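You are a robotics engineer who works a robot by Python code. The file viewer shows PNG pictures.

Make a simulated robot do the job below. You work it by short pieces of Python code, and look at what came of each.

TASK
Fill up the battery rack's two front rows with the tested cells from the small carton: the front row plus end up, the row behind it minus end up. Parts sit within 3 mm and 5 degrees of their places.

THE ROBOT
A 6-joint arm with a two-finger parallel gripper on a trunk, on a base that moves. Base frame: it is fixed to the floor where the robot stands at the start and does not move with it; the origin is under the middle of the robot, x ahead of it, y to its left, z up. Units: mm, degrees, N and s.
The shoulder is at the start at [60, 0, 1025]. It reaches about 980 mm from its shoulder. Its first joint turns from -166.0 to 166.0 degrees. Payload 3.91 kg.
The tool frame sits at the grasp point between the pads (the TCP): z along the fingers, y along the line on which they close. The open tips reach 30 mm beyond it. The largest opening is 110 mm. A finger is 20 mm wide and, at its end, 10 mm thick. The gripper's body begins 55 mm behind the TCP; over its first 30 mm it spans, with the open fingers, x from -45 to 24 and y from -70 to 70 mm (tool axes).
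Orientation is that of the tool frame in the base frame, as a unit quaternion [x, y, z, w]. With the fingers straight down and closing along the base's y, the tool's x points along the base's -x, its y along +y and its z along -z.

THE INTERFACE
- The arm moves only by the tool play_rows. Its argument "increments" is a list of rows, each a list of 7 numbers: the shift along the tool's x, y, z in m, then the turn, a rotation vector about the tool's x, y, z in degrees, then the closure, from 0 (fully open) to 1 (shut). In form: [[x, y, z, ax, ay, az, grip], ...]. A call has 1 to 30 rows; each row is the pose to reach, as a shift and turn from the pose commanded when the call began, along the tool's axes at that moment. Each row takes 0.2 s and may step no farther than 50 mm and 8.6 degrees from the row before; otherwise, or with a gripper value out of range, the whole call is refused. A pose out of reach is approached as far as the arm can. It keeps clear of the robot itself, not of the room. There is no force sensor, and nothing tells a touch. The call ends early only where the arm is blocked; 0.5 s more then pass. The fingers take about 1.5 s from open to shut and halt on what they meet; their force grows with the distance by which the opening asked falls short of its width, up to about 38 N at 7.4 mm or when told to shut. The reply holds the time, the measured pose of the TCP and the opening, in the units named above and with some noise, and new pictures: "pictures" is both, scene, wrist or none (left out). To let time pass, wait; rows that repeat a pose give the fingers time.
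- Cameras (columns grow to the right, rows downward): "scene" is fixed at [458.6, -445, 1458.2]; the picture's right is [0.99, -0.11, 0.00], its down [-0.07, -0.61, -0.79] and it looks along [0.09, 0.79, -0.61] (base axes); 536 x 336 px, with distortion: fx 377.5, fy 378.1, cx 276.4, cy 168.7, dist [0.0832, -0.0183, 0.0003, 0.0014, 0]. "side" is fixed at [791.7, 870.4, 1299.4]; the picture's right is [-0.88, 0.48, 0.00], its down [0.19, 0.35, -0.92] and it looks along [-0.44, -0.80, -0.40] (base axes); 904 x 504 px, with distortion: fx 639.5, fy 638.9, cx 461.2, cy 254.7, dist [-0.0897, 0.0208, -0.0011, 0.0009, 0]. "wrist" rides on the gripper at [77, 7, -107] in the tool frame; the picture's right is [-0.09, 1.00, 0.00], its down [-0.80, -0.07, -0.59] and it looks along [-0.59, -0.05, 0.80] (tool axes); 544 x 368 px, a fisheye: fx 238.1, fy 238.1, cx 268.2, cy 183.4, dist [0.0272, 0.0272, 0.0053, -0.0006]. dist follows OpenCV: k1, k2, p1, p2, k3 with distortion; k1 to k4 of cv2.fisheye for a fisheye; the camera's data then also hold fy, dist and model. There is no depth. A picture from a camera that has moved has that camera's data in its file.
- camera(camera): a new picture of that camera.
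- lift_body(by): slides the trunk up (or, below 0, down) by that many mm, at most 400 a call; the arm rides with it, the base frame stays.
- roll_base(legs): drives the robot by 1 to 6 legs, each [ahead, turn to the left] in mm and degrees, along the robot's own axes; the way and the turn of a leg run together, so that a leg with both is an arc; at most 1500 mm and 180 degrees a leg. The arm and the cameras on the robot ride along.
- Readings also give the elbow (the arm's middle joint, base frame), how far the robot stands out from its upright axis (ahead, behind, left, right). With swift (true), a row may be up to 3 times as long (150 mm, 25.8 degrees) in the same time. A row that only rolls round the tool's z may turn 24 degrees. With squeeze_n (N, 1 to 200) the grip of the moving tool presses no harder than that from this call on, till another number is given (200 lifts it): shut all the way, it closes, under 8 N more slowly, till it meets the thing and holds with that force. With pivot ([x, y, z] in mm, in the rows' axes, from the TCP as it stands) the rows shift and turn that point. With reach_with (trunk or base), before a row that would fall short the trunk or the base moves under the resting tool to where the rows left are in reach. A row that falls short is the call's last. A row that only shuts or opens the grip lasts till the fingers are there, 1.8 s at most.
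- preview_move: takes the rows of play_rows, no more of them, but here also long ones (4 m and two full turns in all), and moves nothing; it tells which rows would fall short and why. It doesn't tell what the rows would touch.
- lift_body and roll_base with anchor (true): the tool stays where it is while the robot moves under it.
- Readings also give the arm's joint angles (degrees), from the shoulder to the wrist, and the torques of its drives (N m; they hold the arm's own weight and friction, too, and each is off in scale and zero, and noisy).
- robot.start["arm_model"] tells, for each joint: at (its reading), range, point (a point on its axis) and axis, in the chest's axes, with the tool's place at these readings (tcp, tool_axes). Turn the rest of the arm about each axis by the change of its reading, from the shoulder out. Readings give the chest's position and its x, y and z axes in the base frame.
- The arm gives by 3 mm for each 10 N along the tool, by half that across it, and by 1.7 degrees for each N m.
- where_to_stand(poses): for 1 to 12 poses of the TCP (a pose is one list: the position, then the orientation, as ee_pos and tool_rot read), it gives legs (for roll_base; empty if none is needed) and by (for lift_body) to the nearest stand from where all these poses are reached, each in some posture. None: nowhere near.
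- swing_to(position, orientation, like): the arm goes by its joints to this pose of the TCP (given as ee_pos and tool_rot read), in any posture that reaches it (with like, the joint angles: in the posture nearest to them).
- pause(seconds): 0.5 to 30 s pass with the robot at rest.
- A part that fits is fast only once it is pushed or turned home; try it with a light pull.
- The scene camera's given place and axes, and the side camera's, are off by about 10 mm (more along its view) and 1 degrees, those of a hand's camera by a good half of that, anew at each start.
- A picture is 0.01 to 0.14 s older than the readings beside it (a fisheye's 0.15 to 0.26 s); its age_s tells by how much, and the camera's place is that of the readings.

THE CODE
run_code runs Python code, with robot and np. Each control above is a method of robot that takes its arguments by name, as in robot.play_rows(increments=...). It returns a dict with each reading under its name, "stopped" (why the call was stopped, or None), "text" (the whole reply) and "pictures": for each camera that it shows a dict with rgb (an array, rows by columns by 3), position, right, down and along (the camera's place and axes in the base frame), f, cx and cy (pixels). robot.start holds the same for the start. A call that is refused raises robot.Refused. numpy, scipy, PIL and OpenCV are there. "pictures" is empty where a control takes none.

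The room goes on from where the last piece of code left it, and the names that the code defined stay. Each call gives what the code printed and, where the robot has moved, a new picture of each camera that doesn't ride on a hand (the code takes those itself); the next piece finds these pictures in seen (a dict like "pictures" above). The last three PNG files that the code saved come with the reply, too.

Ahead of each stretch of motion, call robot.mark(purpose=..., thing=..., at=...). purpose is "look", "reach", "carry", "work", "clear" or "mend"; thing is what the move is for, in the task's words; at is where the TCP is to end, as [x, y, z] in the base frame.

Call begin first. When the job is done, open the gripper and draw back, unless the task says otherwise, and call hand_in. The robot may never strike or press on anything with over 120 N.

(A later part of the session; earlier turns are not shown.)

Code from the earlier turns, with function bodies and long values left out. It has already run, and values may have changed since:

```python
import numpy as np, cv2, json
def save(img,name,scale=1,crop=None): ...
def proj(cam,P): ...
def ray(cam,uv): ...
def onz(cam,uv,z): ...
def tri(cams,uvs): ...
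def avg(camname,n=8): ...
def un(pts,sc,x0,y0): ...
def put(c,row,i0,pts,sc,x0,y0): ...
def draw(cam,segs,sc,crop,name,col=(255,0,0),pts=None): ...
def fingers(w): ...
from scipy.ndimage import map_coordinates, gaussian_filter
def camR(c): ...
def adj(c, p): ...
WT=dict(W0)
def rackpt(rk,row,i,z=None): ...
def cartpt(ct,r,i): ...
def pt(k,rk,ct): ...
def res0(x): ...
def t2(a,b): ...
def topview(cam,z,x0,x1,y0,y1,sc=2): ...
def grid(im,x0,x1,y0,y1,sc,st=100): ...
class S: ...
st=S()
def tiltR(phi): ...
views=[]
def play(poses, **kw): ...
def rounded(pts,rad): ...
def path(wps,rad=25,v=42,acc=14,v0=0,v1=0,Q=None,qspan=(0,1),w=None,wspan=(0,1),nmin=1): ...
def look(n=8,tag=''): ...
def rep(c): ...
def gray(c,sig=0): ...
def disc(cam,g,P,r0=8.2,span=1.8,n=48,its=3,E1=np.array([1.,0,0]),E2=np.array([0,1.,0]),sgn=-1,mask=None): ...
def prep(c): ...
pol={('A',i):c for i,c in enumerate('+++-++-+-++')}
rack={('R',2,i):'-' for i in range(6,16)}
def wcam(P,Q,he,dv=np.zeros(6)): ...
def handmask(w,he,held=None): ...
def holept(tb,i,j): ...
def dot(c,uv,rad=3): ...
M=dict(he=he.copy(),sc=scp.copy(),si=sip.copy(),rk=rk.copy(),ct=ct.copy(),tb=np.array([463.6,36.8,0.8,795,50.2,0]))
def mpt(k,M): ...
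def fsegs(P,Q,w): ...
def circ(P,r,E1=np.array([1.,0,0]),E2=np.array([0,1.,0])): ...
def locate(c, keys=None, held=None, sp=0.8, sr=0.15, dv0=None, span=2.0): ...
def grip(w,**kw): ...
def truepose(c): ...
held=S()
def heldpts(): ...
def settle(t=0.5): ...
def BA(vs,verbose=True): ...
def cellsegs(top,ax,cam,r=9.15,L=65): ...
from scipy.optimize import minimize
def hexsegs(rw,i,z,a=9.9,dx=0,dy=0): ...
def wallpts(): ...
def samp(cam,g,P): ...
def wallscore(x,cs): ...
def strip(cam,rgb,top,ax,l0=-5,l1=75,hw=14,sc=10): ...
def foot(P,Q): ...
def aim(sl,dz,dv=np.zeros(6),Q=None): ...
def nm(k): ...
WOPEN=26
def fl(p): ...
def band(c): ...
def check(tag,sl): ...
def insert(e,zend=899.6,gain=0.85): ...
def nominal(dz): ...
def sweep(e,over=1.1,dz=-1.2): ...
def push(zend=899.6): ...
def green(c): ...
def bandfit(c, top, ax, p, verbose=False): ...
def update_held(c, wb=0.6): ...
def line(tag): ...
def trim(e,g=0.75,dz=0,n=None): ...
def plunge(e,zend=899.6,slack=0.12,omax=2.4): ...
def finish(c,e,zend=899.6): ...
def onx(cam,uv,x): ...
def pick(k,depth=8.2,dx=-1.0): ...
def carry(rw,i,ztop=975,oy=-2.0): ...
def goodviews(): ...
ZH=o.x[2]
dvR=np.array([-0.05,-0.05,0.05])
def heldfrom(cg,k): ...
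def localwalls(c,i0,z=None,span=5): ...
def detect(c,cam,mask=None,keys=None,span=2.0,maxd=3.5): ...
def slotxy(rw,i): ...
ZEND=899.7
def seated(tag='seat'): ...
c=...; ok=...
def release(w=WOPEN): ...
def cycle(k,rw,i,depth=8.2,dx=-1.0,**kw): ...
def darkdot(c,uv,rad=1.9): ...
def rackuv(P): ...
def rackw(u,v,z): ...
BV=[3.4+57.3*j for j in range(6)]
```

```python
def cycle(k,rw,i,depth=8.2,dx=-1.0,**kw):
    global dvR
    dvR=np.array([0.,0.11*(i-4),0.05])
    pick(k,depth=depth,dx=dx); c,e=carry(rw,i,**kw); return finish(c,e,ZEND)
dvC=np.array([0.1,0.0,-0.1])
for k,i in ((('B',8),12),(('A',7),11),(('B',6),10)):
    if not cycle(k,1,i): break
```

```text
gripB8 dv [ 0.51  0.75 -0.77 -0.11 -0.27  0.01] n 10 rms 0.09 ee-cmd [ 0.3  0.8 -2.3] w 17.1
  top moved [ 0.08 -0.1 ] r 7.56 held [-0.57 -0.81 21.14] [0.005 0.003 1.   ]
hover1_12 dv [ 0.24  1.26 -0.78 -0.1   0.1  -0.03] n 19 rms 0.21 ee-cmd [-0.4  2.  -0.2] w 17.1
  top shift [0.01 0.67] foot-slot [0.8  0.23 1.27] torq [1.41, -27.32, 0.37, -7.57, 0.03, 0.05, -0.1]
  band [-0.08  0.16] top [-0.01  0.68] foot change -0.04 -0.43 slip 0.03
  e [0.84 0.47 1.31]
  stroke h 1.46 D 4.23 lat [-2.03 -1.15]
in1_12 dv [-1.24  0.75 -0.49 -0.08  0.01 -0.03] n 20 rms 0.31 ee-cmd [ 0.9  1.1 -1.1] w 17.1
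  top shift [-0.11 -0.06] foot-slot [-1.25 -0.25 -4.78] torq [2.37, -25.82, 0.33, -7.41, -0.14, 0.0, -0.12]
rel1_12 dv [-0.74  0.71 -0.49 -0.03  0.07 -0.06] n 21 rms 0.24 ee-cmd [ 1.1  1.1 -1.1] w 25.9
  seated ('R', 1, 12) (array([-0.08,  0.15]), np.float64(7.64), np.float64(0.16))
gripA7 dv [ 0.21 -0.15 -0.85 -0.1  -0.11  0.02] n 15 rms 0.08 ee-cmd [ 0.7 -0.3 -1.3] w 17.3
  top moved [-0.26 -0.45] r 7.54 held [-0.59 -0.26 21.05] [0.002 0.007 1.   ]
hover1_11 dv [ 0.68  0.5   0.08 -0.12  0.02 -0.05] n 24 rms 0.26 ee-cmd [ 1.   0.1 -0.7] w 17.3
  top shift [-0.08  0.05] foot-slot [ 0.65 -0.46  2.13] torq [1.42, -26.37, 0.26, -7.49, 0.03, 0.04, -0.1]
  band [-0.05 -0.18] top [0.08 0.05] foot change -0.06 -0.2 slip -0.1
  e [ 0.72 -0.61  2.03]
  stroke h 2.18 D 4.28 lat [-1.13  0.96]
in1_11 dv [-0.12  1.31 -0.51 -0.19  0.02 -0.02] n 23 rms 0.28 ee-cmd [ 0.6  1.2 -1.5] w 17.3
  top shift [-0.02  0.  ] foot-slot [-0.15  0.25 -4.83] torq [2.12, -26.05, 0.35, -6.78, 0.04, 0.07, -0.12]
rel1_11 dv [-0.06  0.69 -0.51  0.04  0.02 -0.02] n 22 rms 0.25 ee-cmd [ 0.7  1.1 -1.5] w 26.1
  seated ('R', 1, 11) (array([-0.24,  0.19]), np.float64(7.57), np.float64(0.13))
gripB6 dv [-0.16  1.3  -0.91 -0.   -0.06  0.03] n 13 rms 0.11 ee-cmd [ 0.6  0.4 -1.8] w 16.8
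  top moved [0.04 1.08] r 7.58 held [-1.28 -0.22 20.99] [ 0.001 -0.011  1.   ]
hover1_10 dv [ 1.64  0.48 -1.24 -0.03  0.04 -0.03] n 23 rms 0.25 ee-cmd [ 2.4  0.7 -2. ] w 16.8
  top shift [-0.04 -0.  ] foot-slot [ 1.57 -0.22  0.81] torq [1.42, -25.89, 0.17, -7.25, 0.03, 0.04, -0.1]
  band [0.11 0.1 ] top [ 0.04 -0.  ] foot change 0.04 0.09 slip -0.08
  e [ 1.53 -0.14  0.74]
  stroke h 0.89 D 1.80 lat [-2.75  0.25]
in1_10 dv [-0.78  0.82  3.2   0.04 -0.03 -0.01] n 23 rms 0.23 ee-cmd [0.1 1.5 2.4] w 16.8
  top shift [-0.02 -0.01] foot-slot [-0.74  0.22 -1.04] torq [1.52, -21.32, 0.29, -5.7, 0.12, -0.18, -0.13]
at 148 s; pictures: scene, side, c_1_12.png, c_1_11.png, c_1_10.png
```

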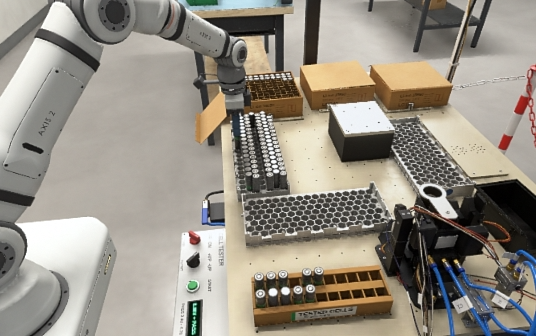

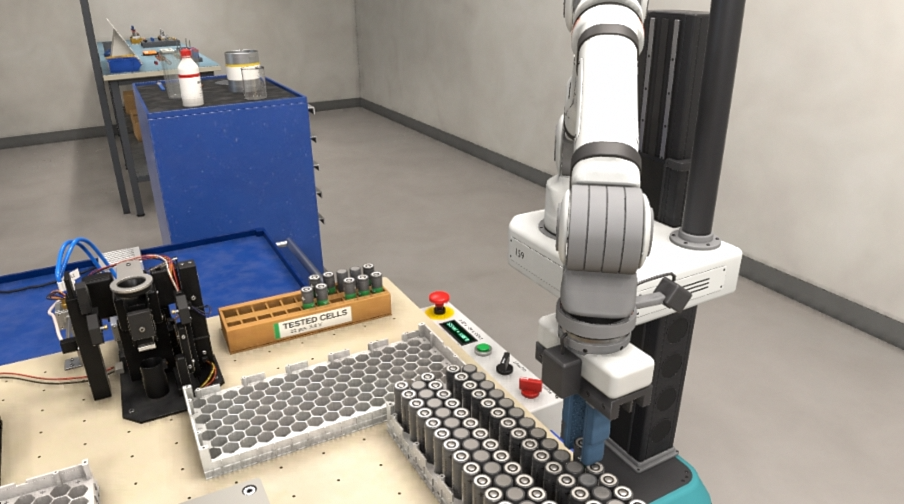

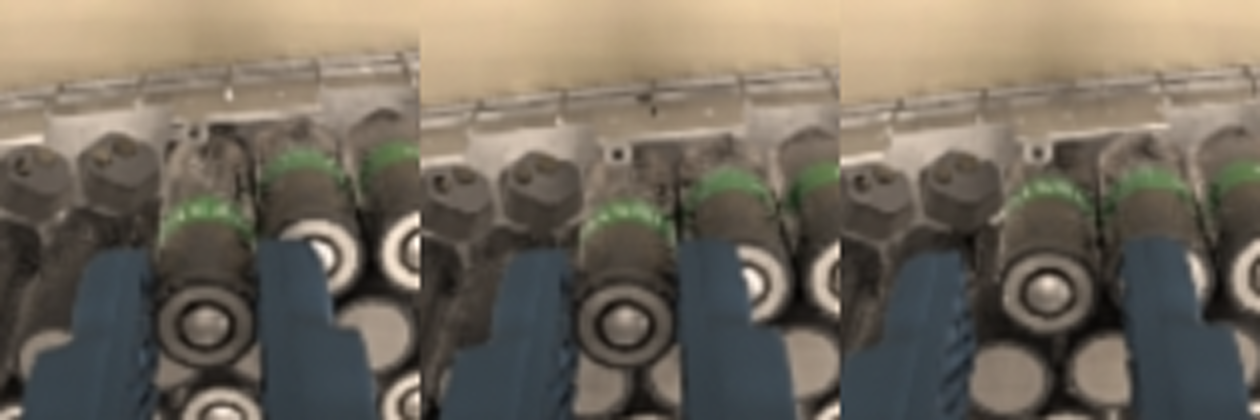

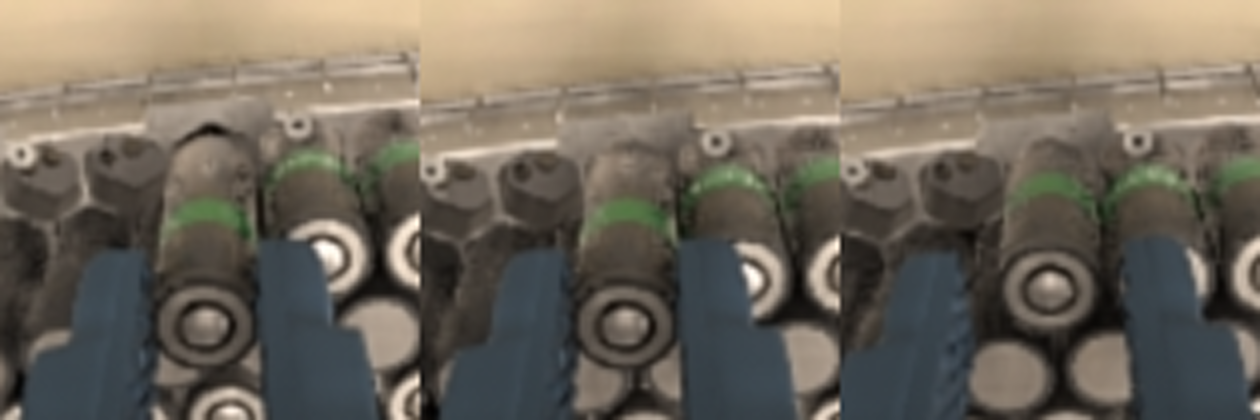

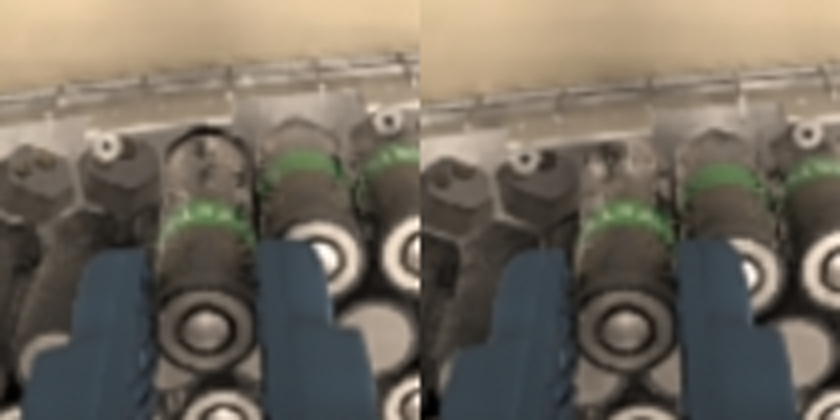

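```python
settle(); c,e=line('stuck1_10'); TP,TQ=truepose(c); print(st.r['ee_pos'],st.P)
draw(c['cam'],cellsegs(TP+TQ.apply(held.top),TQ.apply(held.ax),c['cam'],9.05)[1:]+[hexsegs(1,i,ZH,9.3) for i in range(8,11)],12,(215,100,320,190),'a.png'); save(c['rgb'],'b.png',12,(215,100,320,190))
save(views[-3]['rgb'],'c.png',12,(215,100,320,190))
```

```text
stuck1_10 dv [ 0.42  0.72  2.89  0.01  0.05 -0.01] n 20 rms 0.15 ee-cmd [0.1 1.5 2.4] w 16.8
  top shift [0.11 0.03] foot-slot [ 0.35  0.07 -1.35] torq [1.18, -21.58, 0.32, -5.29, 0.02, -0.28, -0.08]
  band [0.3  0.49] top [-0.07  0.03] foot change 0.2 0.38 slip 0.05
  e [ 0.19  0.4  -1.23]
[455.2, 496.8, 902.1] [455.098 495.272 899.7  ]
at 149 s; pictures: scene, side, a.png, b.png, c.png
```

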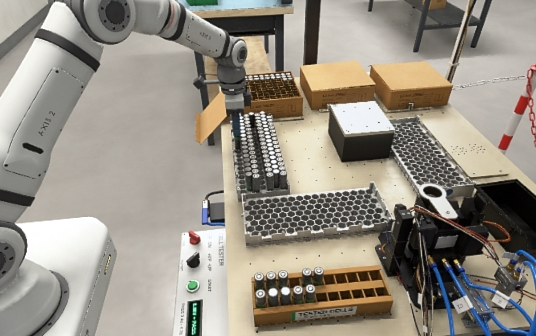

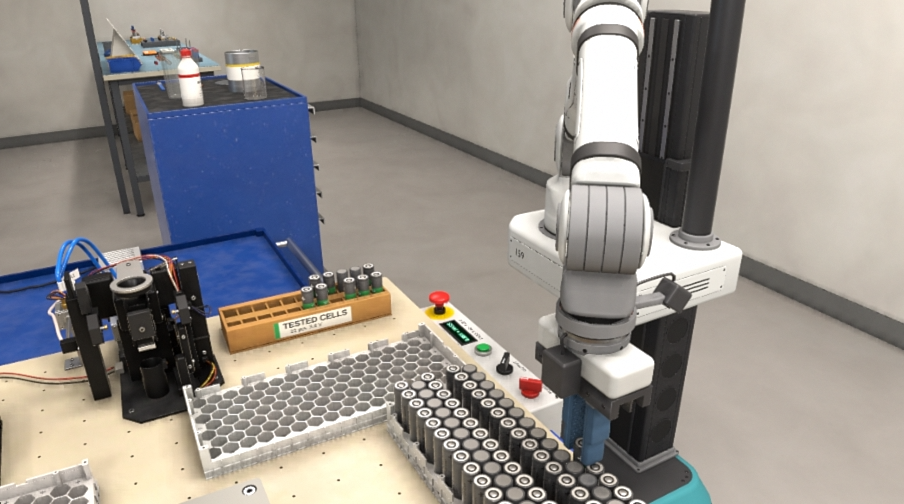

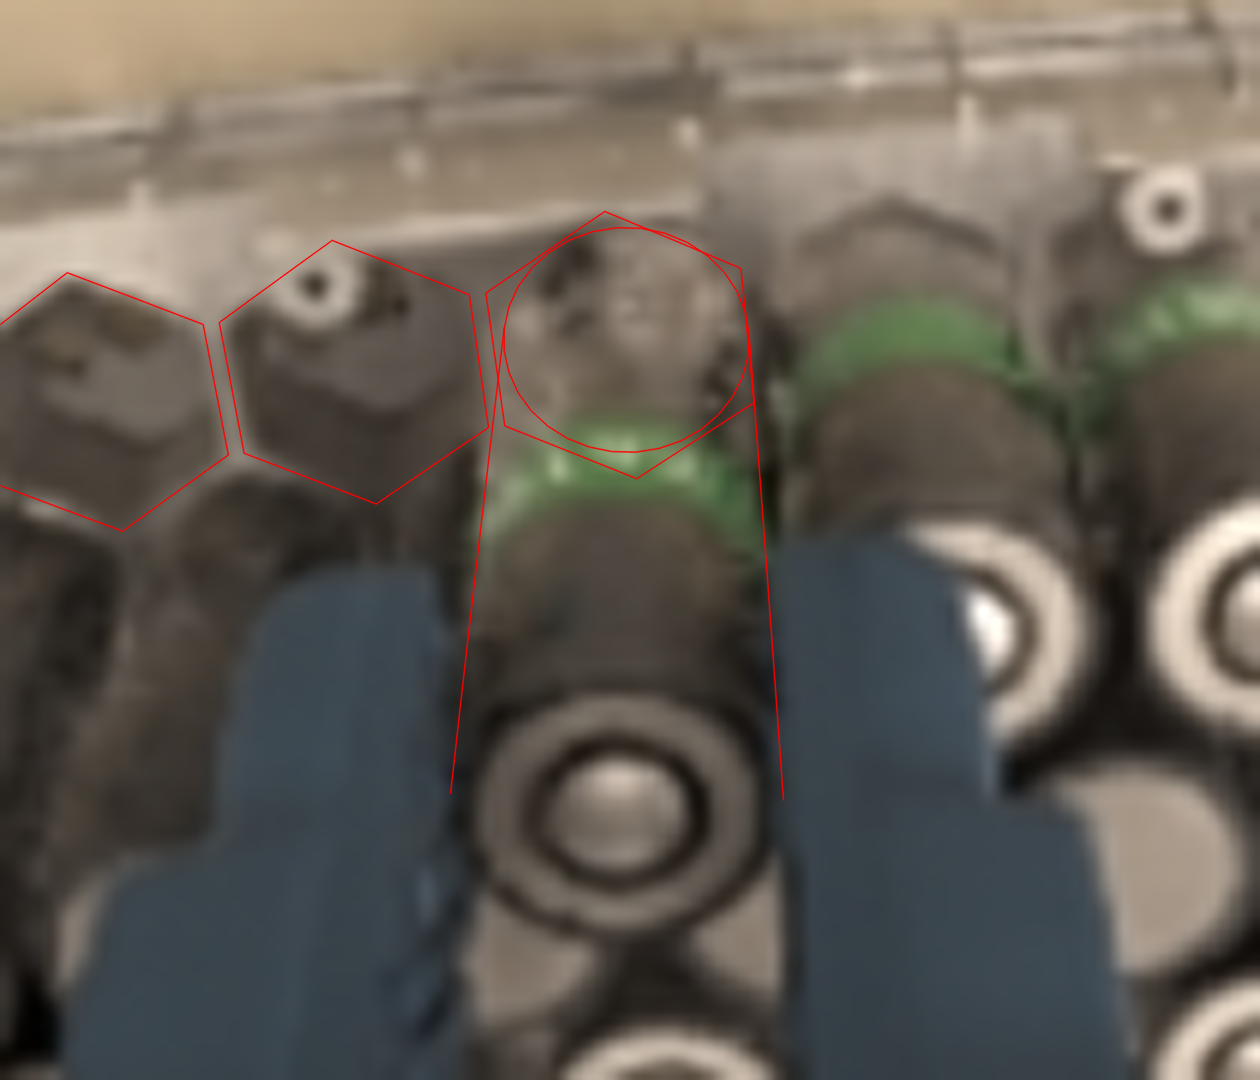

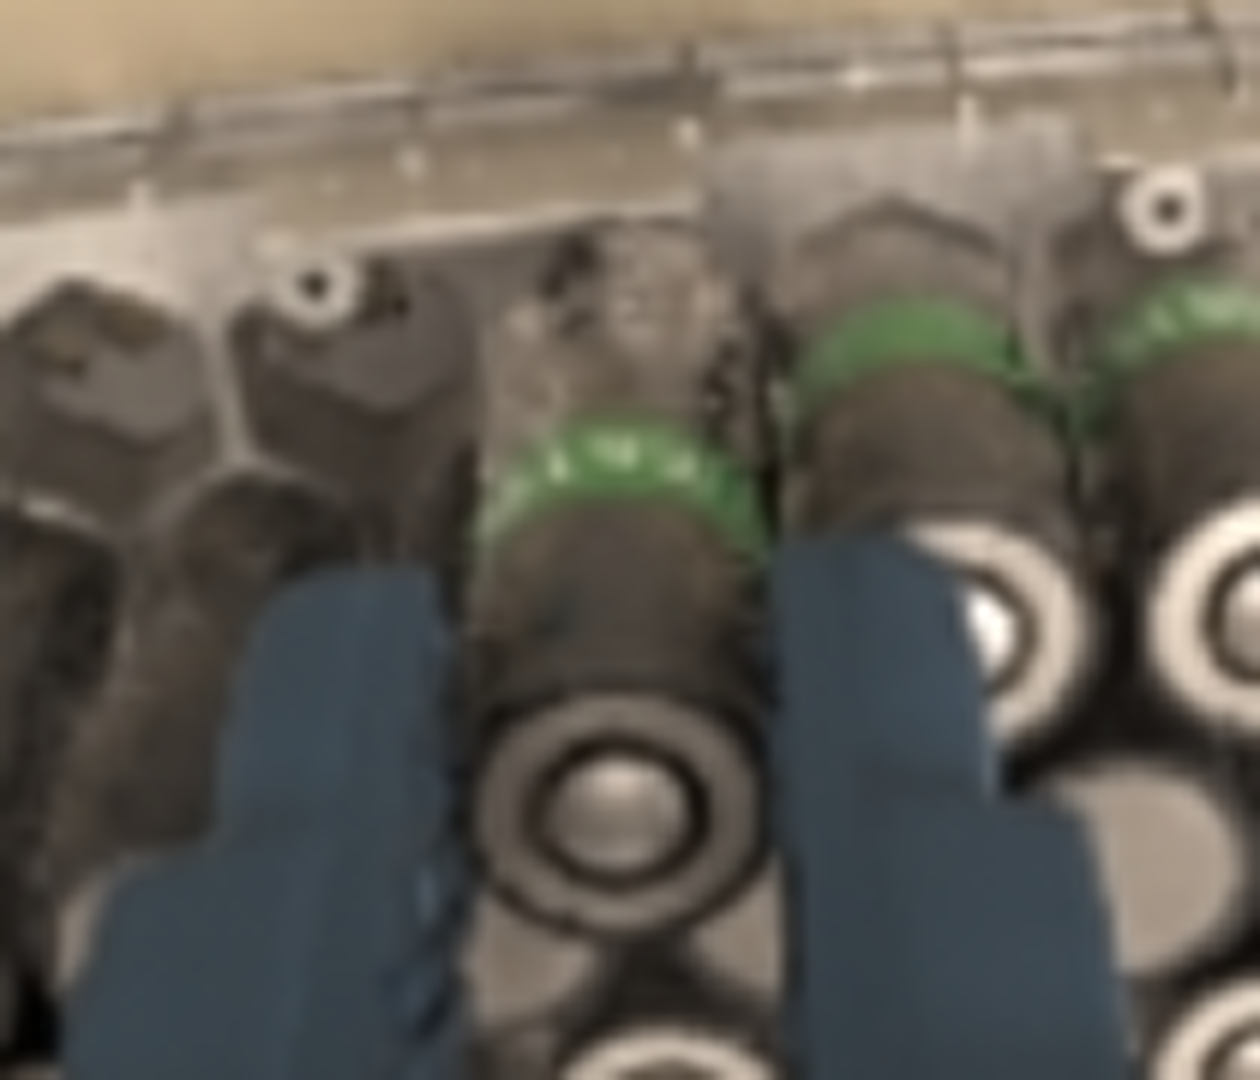

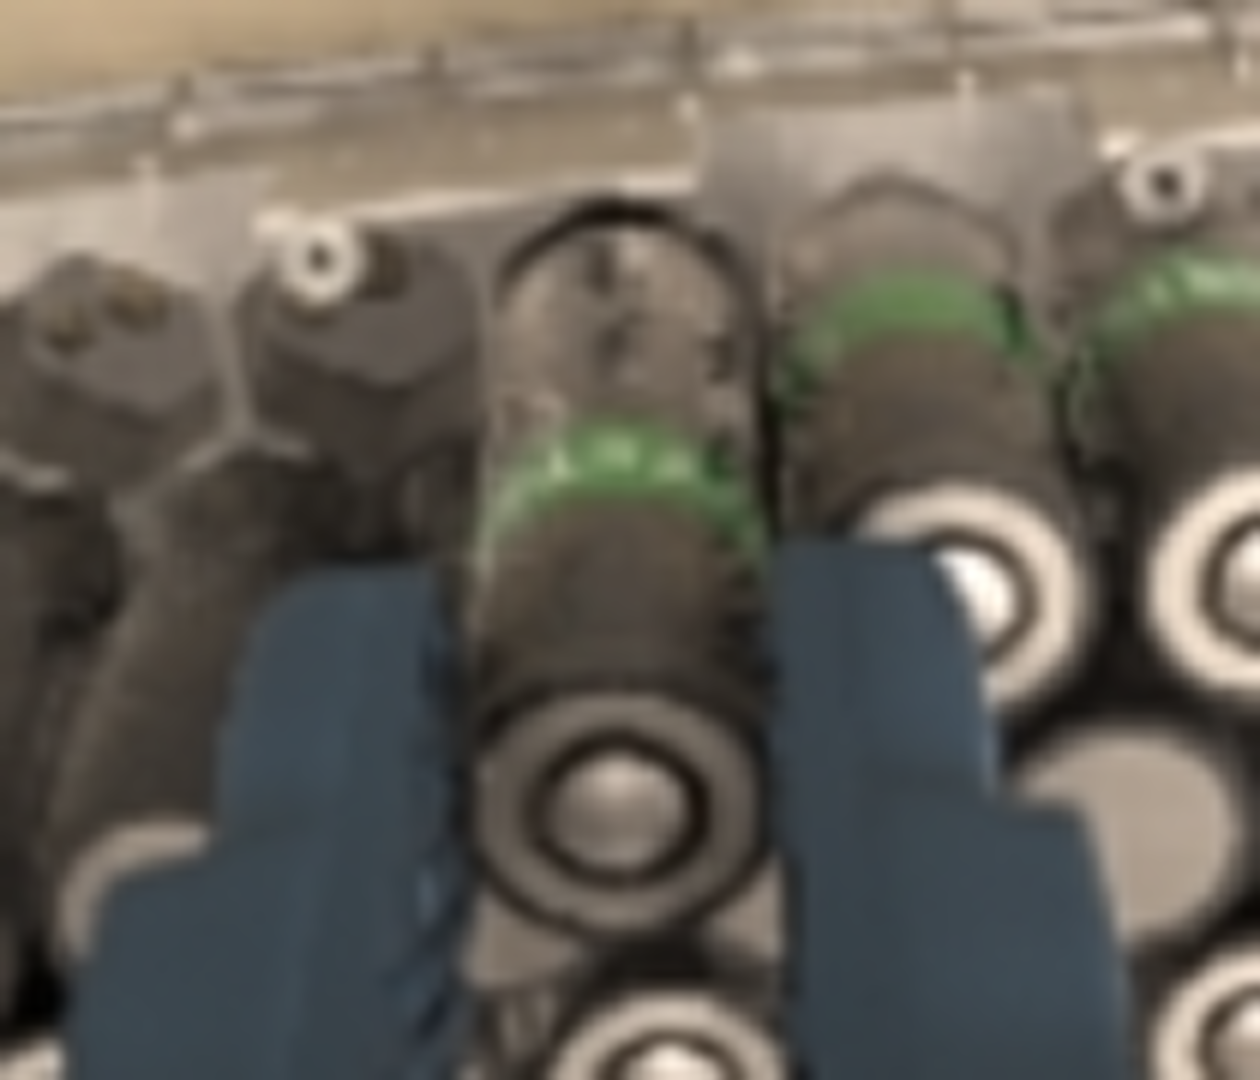

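```python
def plunge(e,zend=899.6,slack=0.15,omax=2.4):
    h=max(e[2]+(0.15 if held.pol=='-' else 0.7),0.4); r_=np.hypot(e[0],e[1]); u=np.array(e[:2])/max(r_,1e-6); c_=max(r_-slack,0)
    z0=nominal(0)[2]-(h-e[2]); Dmax=z0-zend
    D=float(np.clip((omax+slack)*h/max(c_,1e-3),1.8,Dmax))
    lat=np.array(e[:2])-u*c_*(h+D)/h
    a=nominal(0)+np.r_[lat,0]; a[2]=z0-D; b=nominal(0); b[2]=zend
    print('  stroke h %.2f D %.2f lat'%(h,D),lat.round(2))
    play([(a,st.R,st.w),(b,st.R,st.w)])
    return check('in%d_%d'%held.k[1:],held.sl)
def rehover(dz=1.7):
    play([(nominal(dz),st.R,st.w)]); settle(); return line('hover%d_%d'%held.k[1:])
def finish(c,e,zend=899.6):
    ims=[c['rgb'][85:190,215:320]]; ok=False
    for n in range(2):
        if e[2]>-0.3 and np.hypot(e[0],e[1])-0.15<0.85*(e[2]+0.7): break
        c,e=rehover()
    c,e=plunge(e,zend); ims.append(c['rgb'][85:190,215:320])
    if e[2]<-2.2 and held.shift is not None and abs(held.shift[0])<0.5:
        c,ok=release(); ims.append(c['rgb'][85:190,215:320])
    save(np.hstack(ims),'c_%d_%d.png'%held.k[1:],4); held.e=e
    return ok
held.sa=0.012
robot.mark(purpose='mend',thing='tested cell resting on the rim of its hole',at=fl(nominal(1.7)))
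c,e=rehover()
robot.mark(purpose='carry',thing='tested cell, plus end up, into its hole in the front row',at=fl([st.P[0],st.P[1],ZEND]))
print(finish(c,e,ZEND))
```

```text
hover1_10 dv [ 1.22  0.88 -0.56 -0.07  0.04 -0.05] n 21 rms 0.23 ee-cmd [ 1.4  1.1 -0.5] w 16.8
  top shift [0.02 0.  ] foot-slot [1.16 0.11 1.09] torq [1.33, -25.49, 0.33, -7.17, 0.02, -0.03, -0.09]
  band [0.36 0.24] top [-0.07  0.03] foot change 0.84 0.17 slip -0.0
  e [ 0.52 -0.1   1.04]
  stroke h 1.74 D 3.41 lat [-0.59  0.11]
in1_10 dv [-0.1   0.7   2.84 -0.    0.06 -0.02] n 22 rms 0.19 ee-cmd [ 1.1 -0.1  2.7] w 16.8
  top shift [0.02 0.01] foot-slot [-0.19  0.03 -1.32] torq [1.59, -20.69, 0.25, -5.4, 0.22, -0.17, -0.15]
False
at 151 s; pictures: scene, side, c_1_10.png
```

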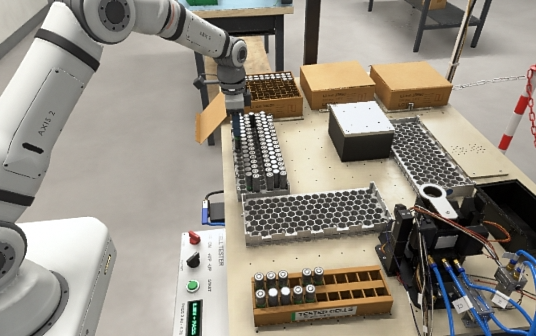

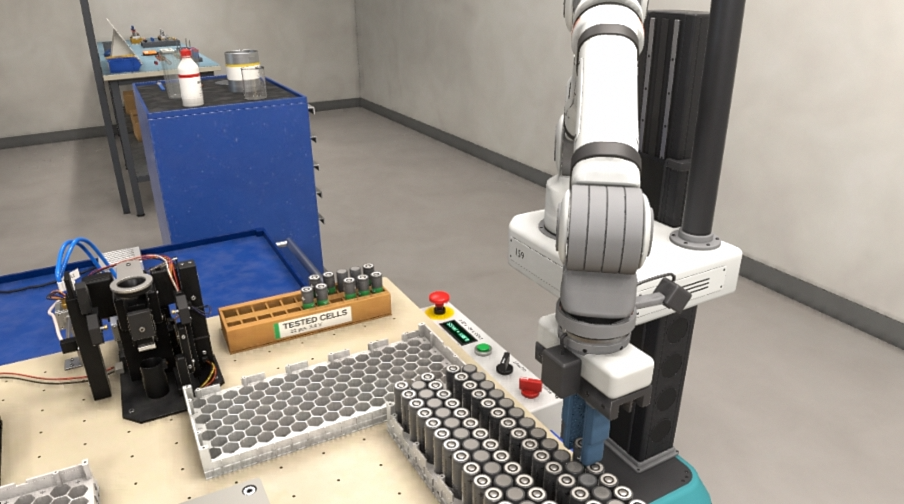

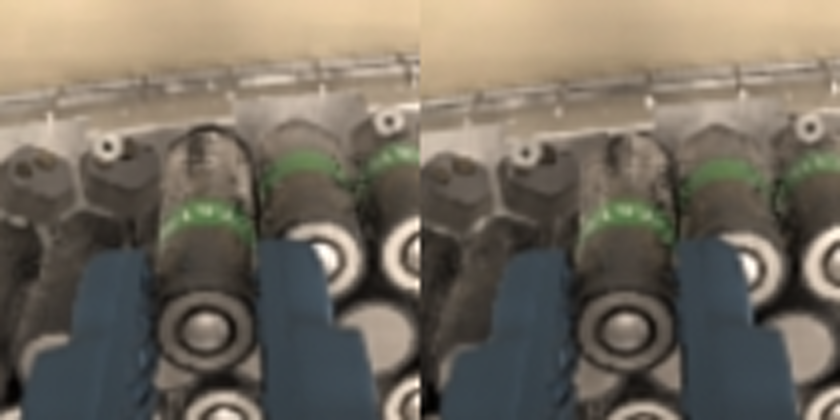

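```python
def footfit(c,top,ax,half=70,r=8.8,L=64.3):
    t=adj(WT,M['he']); g=prep(c); F=top+ax*L
    e1=np.cross([0,1,0],ax);e1/=np.linalg.norm(e1);e2=np.cross(ax,e1)
    v=t['position']-F; a0=np.arctan2(v@e2,v@e1); th=a0+np.radians(np.linspace(-half,half,41)); D=np.outer(np.cos(th),e1)+np.outer(np.sin(th),e2)
    def f(o):
        C=F+o[0]*e1+o[1]*e2; a=samp(t,g,C+(r-0.6)*D); b=samp(t,g,C+(r+0.6)*D); return -np.mean(np.tanh(1.5*np.log(np.maximum(a,5)/np.maximum(b,5))))
    best=min((f([a,b]),a,b) for a in np.arange(-1.5,1.6,.25) for b in np.arange(-1.5,1.6,.25))
    o=minimize(f,best[1:],method='Nelder-Mead',options=dict(initial_simplex=np.array(best[1:])+np.array([[0,0],[.2,0],[0,.2]]),xatol=.005))
    return F+o.x[0]*e1+o.x[1]*e2,-o.fun
t=adj(WT,M['he']); ims=[]
lastg=None
for v in views:
    if v['tag'][:4]=='grip': lastg=v
    if v['tag'][:6]=='hover1' or v['tag'] in('hover2_1','hover2_0','hover2_2'):
        k=(lastg['tag'][4],int(lastg['tag'][5:])); Pc=mpt(k,M); p=pol[k]
        d=disc(lastg['cam'],prep(lastg),Pc,r0=7.3 if p=='-' else 7.6); TP,TQ=truepose(lastg); top=TQ.inv().apply(d[0]-TP); ax=TQ.inv().apply([0,0,-1.])
        d2=disc(t,prep(v),top,r0=7.3 if p=='-' else 7.6); d3=disc(t,prep(v),d2[0],r0=4.9,span=1.0,sgn=1) if p=='+' else None
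        F,sc=footfit(v,d2[0],ax); o,l,_=bandfit(v,d2[0],ax,p)
        print(v['tag'],k,'moved',(d[0]-Pc)[:2].round(2),'top',d2[0].round(2),'r',round(d2[1],2),None if d3 is None else round(d3[1],2),'foot-vertical',(F-d2[0]-64.3*ax)[:2].round(2),round(sc,2),'band',o.round(2))
        if v['tag'][:6]=='hover1':
            tt=dict(t);tt['rgb']=v['rgb']; ims.append(draw(tt,[circ(F,8.8)],10,(248,108,288,148),None))
save(np.vstack([np.hstack(ims[:4]),np.hstack((ims[4:]+[ims[0]*0]*4)[:4])]),'a.png')
```

```text
hover2_2 ('B', 7) moved [0.11 0.86] top [-1.31 -0.15 22.12] r 7.21 None foot-vertical [-1.6  -0.46] 0.12 band [0.13 0.23]
hover2_1 ('A', 8) moved [ 0.16 -0.61] top [-1.56 -0.18 21.05] r 7.22 None foot-vertical [-0.46 -0.08] 0.47 band [0.03 0.04]
hover2_0 ('B', 10) moved [-0.36 -0.81] top [-0.96 -0.24 21.17] r 7.23 None foot-vertical [-1.48  0.58] 0.3 band [0.03 0.46]
hover1_15 ('A', 10) moved [ 0.28 -0.05] top [-3.66 -0.24 21.48] r 7.47 5.07 foot-vertical [ 0.1  -0.28] 0.44 band [-0.22  0.12]
hover1_14 ('A', 9) moved [ 0.11 -0.91] top [ 0.57 -0.21 21.57] r 7.49 5.12 foot-vertical [0.27 0.34] 0.62 band [-0.18  0.32]
hover1_13 ('B', 9) moved [0.61 0.27] top [-0.53 -0.14 22.51] r 7.47 5.08 foot-vertical [-0.56 -1.71] 0.34 band [-0.12 -0.25]
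hover1_12 ('B', 8) moved [ 0.08 -0.1 ] top [-0.58 -0.13 21.14] r 7.46 5.09 foot-vertical [ 0.19 -0.63] 0.34 band [-0.19 -0.38]
hover1_11 ('A', 7) moved [-0.26 -0.45] top [-0.52 -0.21 21.05] r 7.49 5.14 foot-vertical [-0.    0.33] 0.54 band [-0.25 -0.02]
hover1_10 ('B', 6) moved [0.04 1.08] top [-1.23 -0.22 20.99] r 7.51 5.16 foot-vertical [ 0.78 -0.61] 0.65 band [-0.05 -0.07]
hover1_10 ('B', 6) moved [0.04 1.08] top [-1.35 -0.18 20.99] r 7.47 5.15 foot-vertical [ 1.45 -0.34] 0.44 band [0.31 0.01]
at 151 s; pictures: a.png
```

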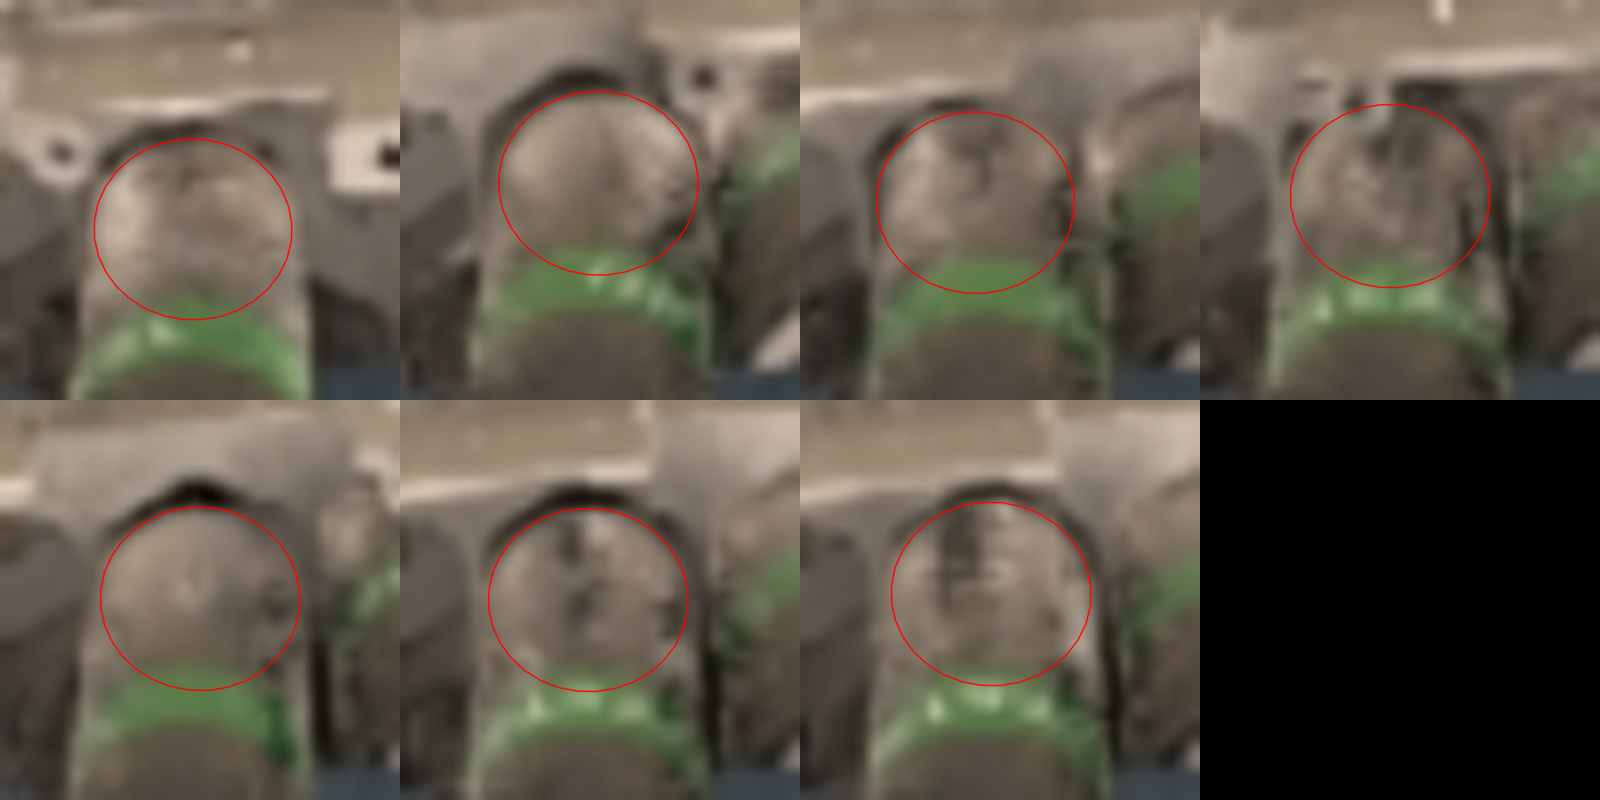

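```python
def update_held(c):
    t=adj(WT,M['he']); top0,ax0=held.top0,held.ax0; p=held.pol
    d=disc(t,prep(c),top0,r0=7.3 if p=='-' else 7.5); ts=(d[0]-top0)[:2]
    o,l,sc=bandfit(c,top0,ax0,p); o=o+([0.12,-0.1] if p=='-' else [0.19,-0.03])
    F,fs=footfit(c,top0,ax0); fo=(F-top0-64.3*ax0)[:2]-[0.12,0]
    cp=t['position']; kk=lambda L,dx=0:(cp[0]-top0[0]-dx)/(top0[2]+L-cp[2])
    sf=(0.15 if fs>0.5 else 0.22 if fs>0.4 else 0.6 if fs>0.3 else 9) if p=='+' else 9
    sfy=(0.22 if fs>0.5 else 0.35 if fs>0.4 else 9) if p=='+' else 9
    A=np.array([[-5/.05,-kk(0)/.05],[(l-5)/.15,-kk(l,8)/.15],[59/sf,-kk(64,8)/sf],[1/held.sa,0],[0,1/.3]])
    al,s_=np.linalg.lstsq(A,np.array([ts[0]/.05,o[0]/.15,fo[0]/sf,0,0]),rcond=None)[0]
    Ay=np.array([l/.16,64/sfy,65/.3]); by=np.array([(o[1]-ts[1])/.16,(fo[1]-ts[1])/sfy,0]); ay=Ay@by/(Ay@Ay)
    held.top=top0+[-5*al,ts[1],-s_]; a=ax0+[al,ay,0]; held.ax=a/np.linalg.norm(a)
    print('  top',ts.round(2),'band',o.round(2),'outline',fo.round(2),round(fs,2),'-> foot change',(60*al).round(2),(65*ay).round(2),'slip',s_.round(2))
held.sa=0.03
update_held(views[-2])
robot.mark(purpose='mend',thing='tested cell resting on the rim of its hole',at=fl(nominal(1.7)))
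play([(nominal(1.7)+[0.4,0,0],st.R,st.w)]); settle(); c,e=line('hover1_10')
TP,TQ=truepose(c); draw(c['cam'],cellsegs(TP+TQ.apply(held.top),TQ.apply(held.ax),c['cam'],8.9,64.3)[1:]+[hexsegs(1,i,ZH,9.3) for i in range(8,11)],12,(215,100,320,190),'a.png');
```

```text
top [-0.07  0.04] band [0.43 0.31] outline [1.26 0.43] 0.44 -> foot change 1.23 0.29 slip -0.04
hover1_10 dv [ 0.7   0.7  -0.65 -0.03  0.02 -0.04] n 24 rms 0.22 ee-cmd [ 1.3  1.2 -1.9] w 16.8
  top shift [0.06 0.01] foot-slot [1.07 0.   1.  ] torq [1.34, -25.64, 0.29, -7.3, 0.04, 0.02, -0.11]
  top [-0.14  0.05] band [0.46 0.22] outline [1.43 0.46] 0.62 -> foot change 1.44 0.3 slip 0.03
  e [0.86 0.02 1.08]
at 152 s; pictures: scene, side, a.png
```

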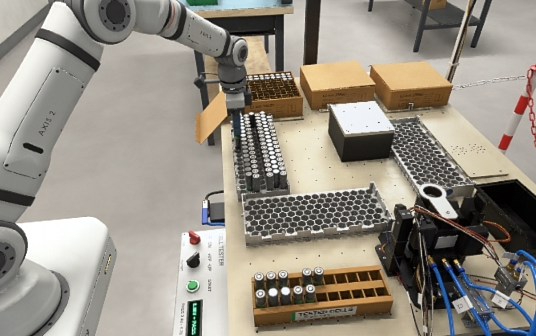

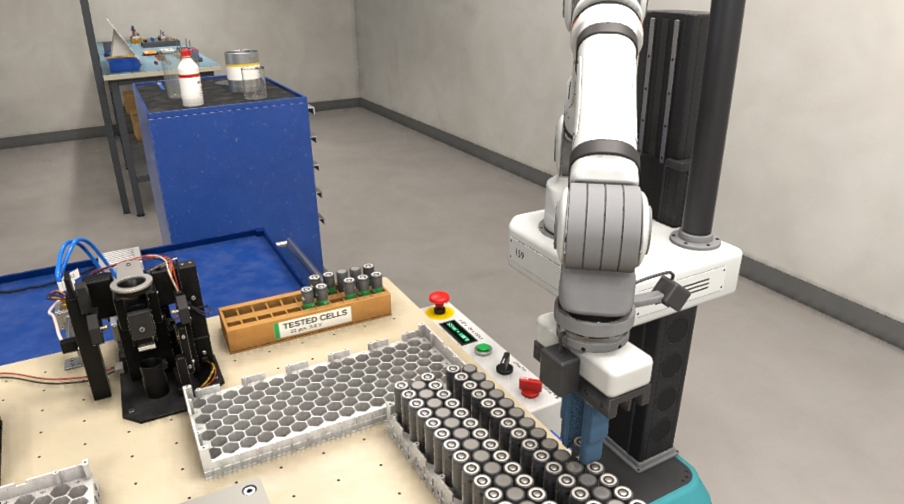

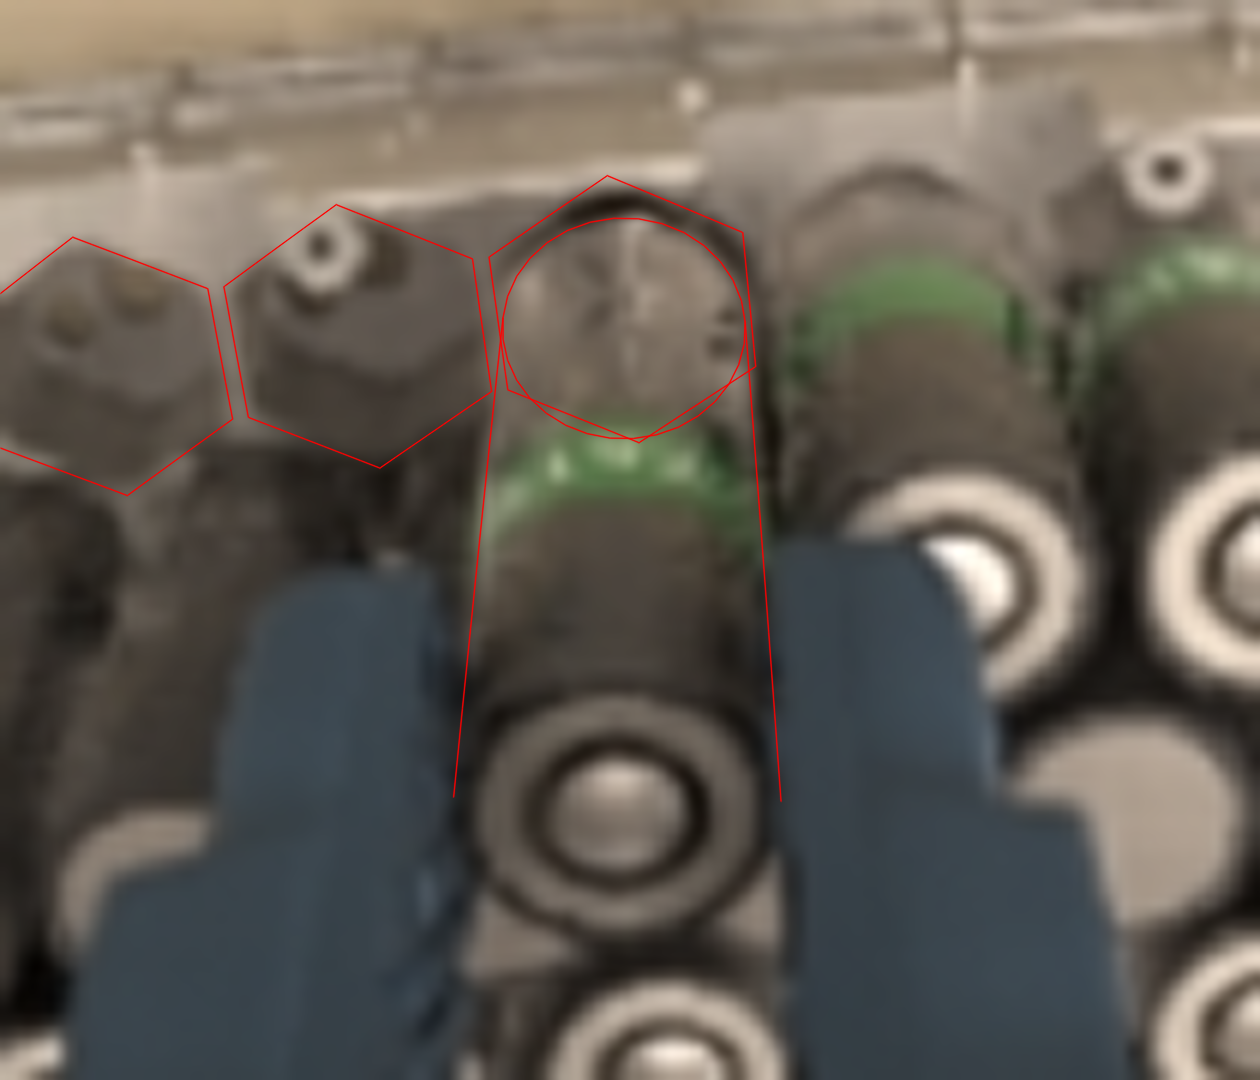

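```python
robot.mark(purpose='carry',thing='tested cell, plus end up, into its hole in the front row',at=fl([st.P[0],st.P[1],ZEND]))
print(finish(c,np.array([0.66,0.02,1.4]),ZEND-0.2))
```

```text
stroke h 2.10 D 3.57 lat [-0.72 -0.02]
in1_10 dv [ 0.17  1.04  2.23 -0.04  0.05 -0.04] n 21 rms 0.16 ee-cmd [1.2 0.8 0.3] w 16.8
  top shift [-0.04 -0.01] foot-slot [ 0.1   0.31 -2.09] torq [1.62, -24.41, 0.47, -7.29, 0.02, -0.11, -0.14]
False
at 152 s; pictures: scene, side, c_1_10.png
```

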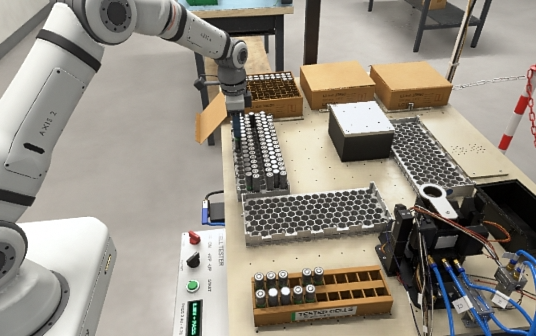

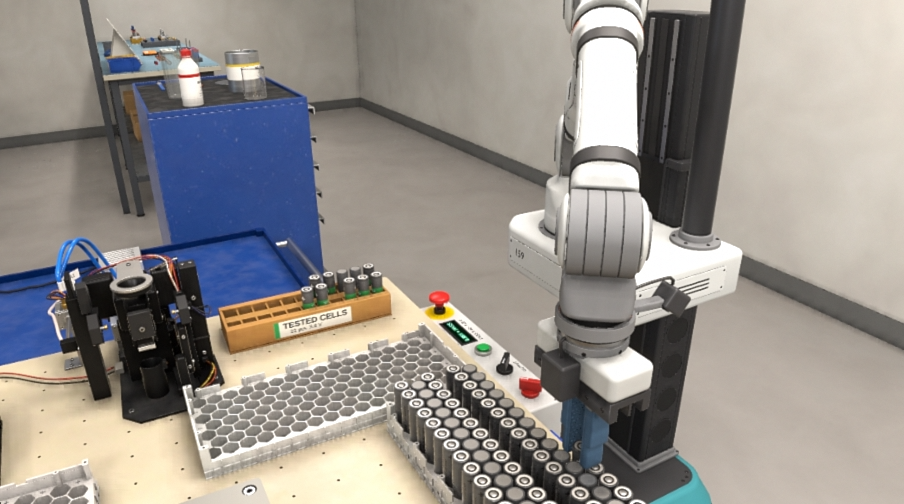

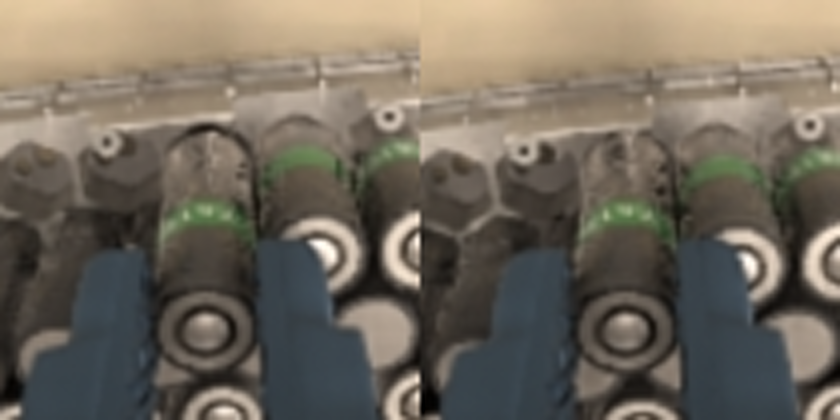

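```python
c,ok=release(); save(c['rgb'],'a.png',6,(215,85,320,190))
def finish(c,e,zend=899.6):
    ims=[c['rgb'][85:190,215:320]]; ok=False
    for n in range(2):
        if e[2]>-0.3 and np.hypot(e[0],e[1])-0.15<0.85*(e[2]+0.7): break
        c,e=rehover()
    j2=st.r['joint torques'][1]
    c,e=plunge(e,zend); ims.append(c['rgb'][85:190,215:320]); load=st.r['joint torques'][1]-j2
    if (e[2]<-2.4 or (e[2]<-1.5 and load<2.2)) and held.shift is not None and abs(held.shift[0])<0.5:
        c,ok=release(); ims.append(c['rgb'][85:190,215:320])
    save(np.hstack(ims),'c_%d_%d.png'%held.k[1:],4); held.e=e
    return ok
```

```text
rel1_10 dv [0.25 1.02 0.05 0.03 0.06 0.01] n 19 rms 0.17 ee-cmd [1.3 1.  0.4] w 26.2
  NOT SEATED? ('R', 1, 10) (array([1.17, 0.73]), np.float64(7.63), np.float64(0.16))
rel1_10 dv [ 0.18  1.14 -0.23  0.    0.06 -0.01] n 23 rms 0.19 ee-cmd [1.3 0.9 0.4] w 26.2
  seated ('R', 1, 10) (array([-0.21,  0.26]), np.float64(7.56), np.float64(0.13))
at 154 s; pictures: scene, side, a.png
```

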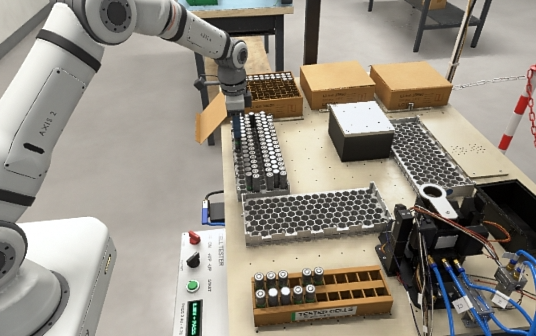

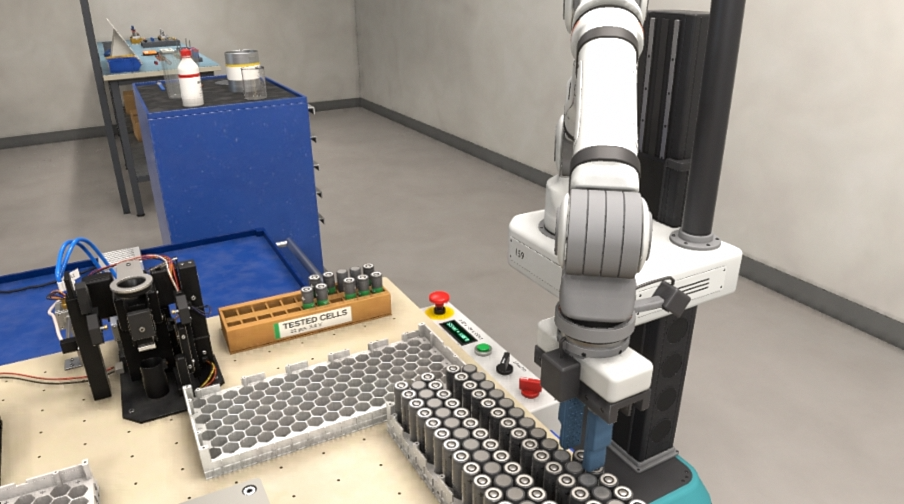

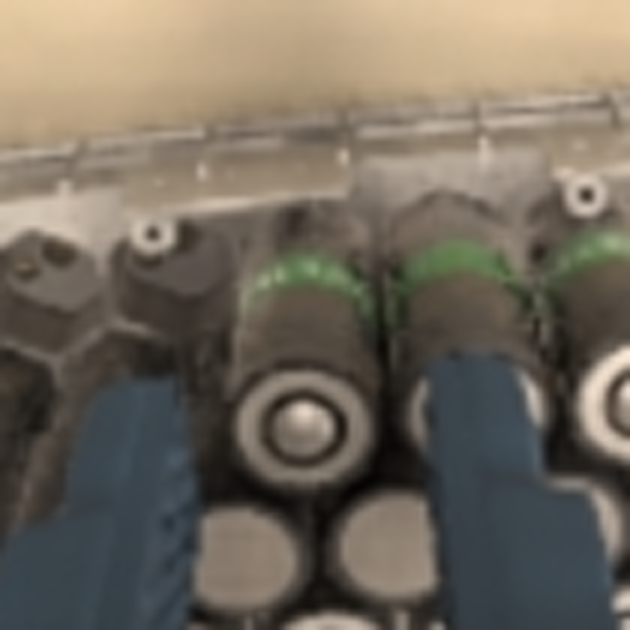

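```python
def carry(rw,i,ztop=975,oy=-2.0):
    sl=slotxy(rw,i); held.sl=sl; held.k=('R',rw,i); t=nominal(1.9); boss=(i%3==0)
    held.top0,held.ax0,held.sa=held.top.copy(),held.ax.copy(),0.006
    robot.mark(purpose='carry',thing='tested cell, plus end up, to the rack\'s front row',at=fl([t[0],t[1],899.5]))
    p0=st.P.copy(); o=np.array([-1.5,oy,0])
    wp=[[p0[0],p0[1],ztop],[t[0]+o[0],t[1]+o[1],ztop+8],[t[0]+o[0],t[1]+o[1],949]]
    wp+=[t+[1.2,0,17],t+[1.2,0,9],t+[0.5,0,0]] if boss else [t+[0,0,10],t+[0.2,0,0]]
    play(path(wp,rad=[26,24,3,2,2],acc=12)); settle()
    return line('hover%d_%d'%(rw,i))
def cycle(k,rw,i,depth=8.0,dx=-1.0,**kw):
    global dvR
    dvR=np.array([0.04*i,0.11*(i-4),-0.2])
    pick(k,depth=depth,dx=dx); c,e=carry(rw,i,**kw); return finish(c,e,ZEND)
dvC=np.array([0.1,0.2,-0.3])
for k,i in ((('B',4),9),(('A',4),8)):
    if not cycle(k,1,i): break
```

```text
gripB4 dv [ 1.34 -0.91  0.06  0.03  0.01  0.06] n 13 rms 0.07 ee-cmd [2.3 0.1 1.1] w 17.0
  top moved [ 0.24 -1.32] r 7.54 held [-0.01 -0.23 22.36] [-0.     0.014  1.   ]
hover1_9 dv [ 0.62 -0.33 -1.61 -0.    0.07  0.02] n 20 rms 0.2 ee-cmd [ 0.8 -0.5 -2.4] w 17.0
  top shift [-0.18  0.03] foot-slot [ 0.66 -0.88  0.49] torq [1.52, -24.84, 0.27, -7.33, -0.02, 0.06, -0.08]
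  top [0.18 0.03] band [-0.19  0.07] outline [-0.83  0.12] 0.36 -> foot change -0.48 0.04 slip -0.2
  e [ 1.14 -0.81  0.29]
hover1_9 dv [ 0.51 -0.03 -1.03  0.    0.04  0.03] n 21 rms 0.23 ee-cmd [ 0.7  0.2 -2.2] w 17.0
  top shift [-0.02 -0.01] foot-slot [ 0.09 -0.57  0.87] torq [1.44, -24.73, 0.32, -7.15, 0.05, 0.01, -0.1]
  top [0.19 0.03] band [-0.16  0.28] outline [-1.19  0.14] 0.21 -> foot change -0.36 0.22 slip -0.22
  e [-0.03 -0.38  0.85]
  stroke h 1.55 D 5.24 lat [0.05 0.64]
in1_9 dv [0.52 0.31 5.71 0.02 0.02 0.01] n 22 rms 0.18 ee-cmd [0.7 0.7 5.2] w 16.7
  top shift [-0.01 -0.  ] foot-slot [ 0.13 -0.22 -0.04] torq [1.89, -17.06, 0.16, -3.7, -0.11, -0.09, -0.11]
at 165 s; pictures: scene, side, c_1_9.png
```

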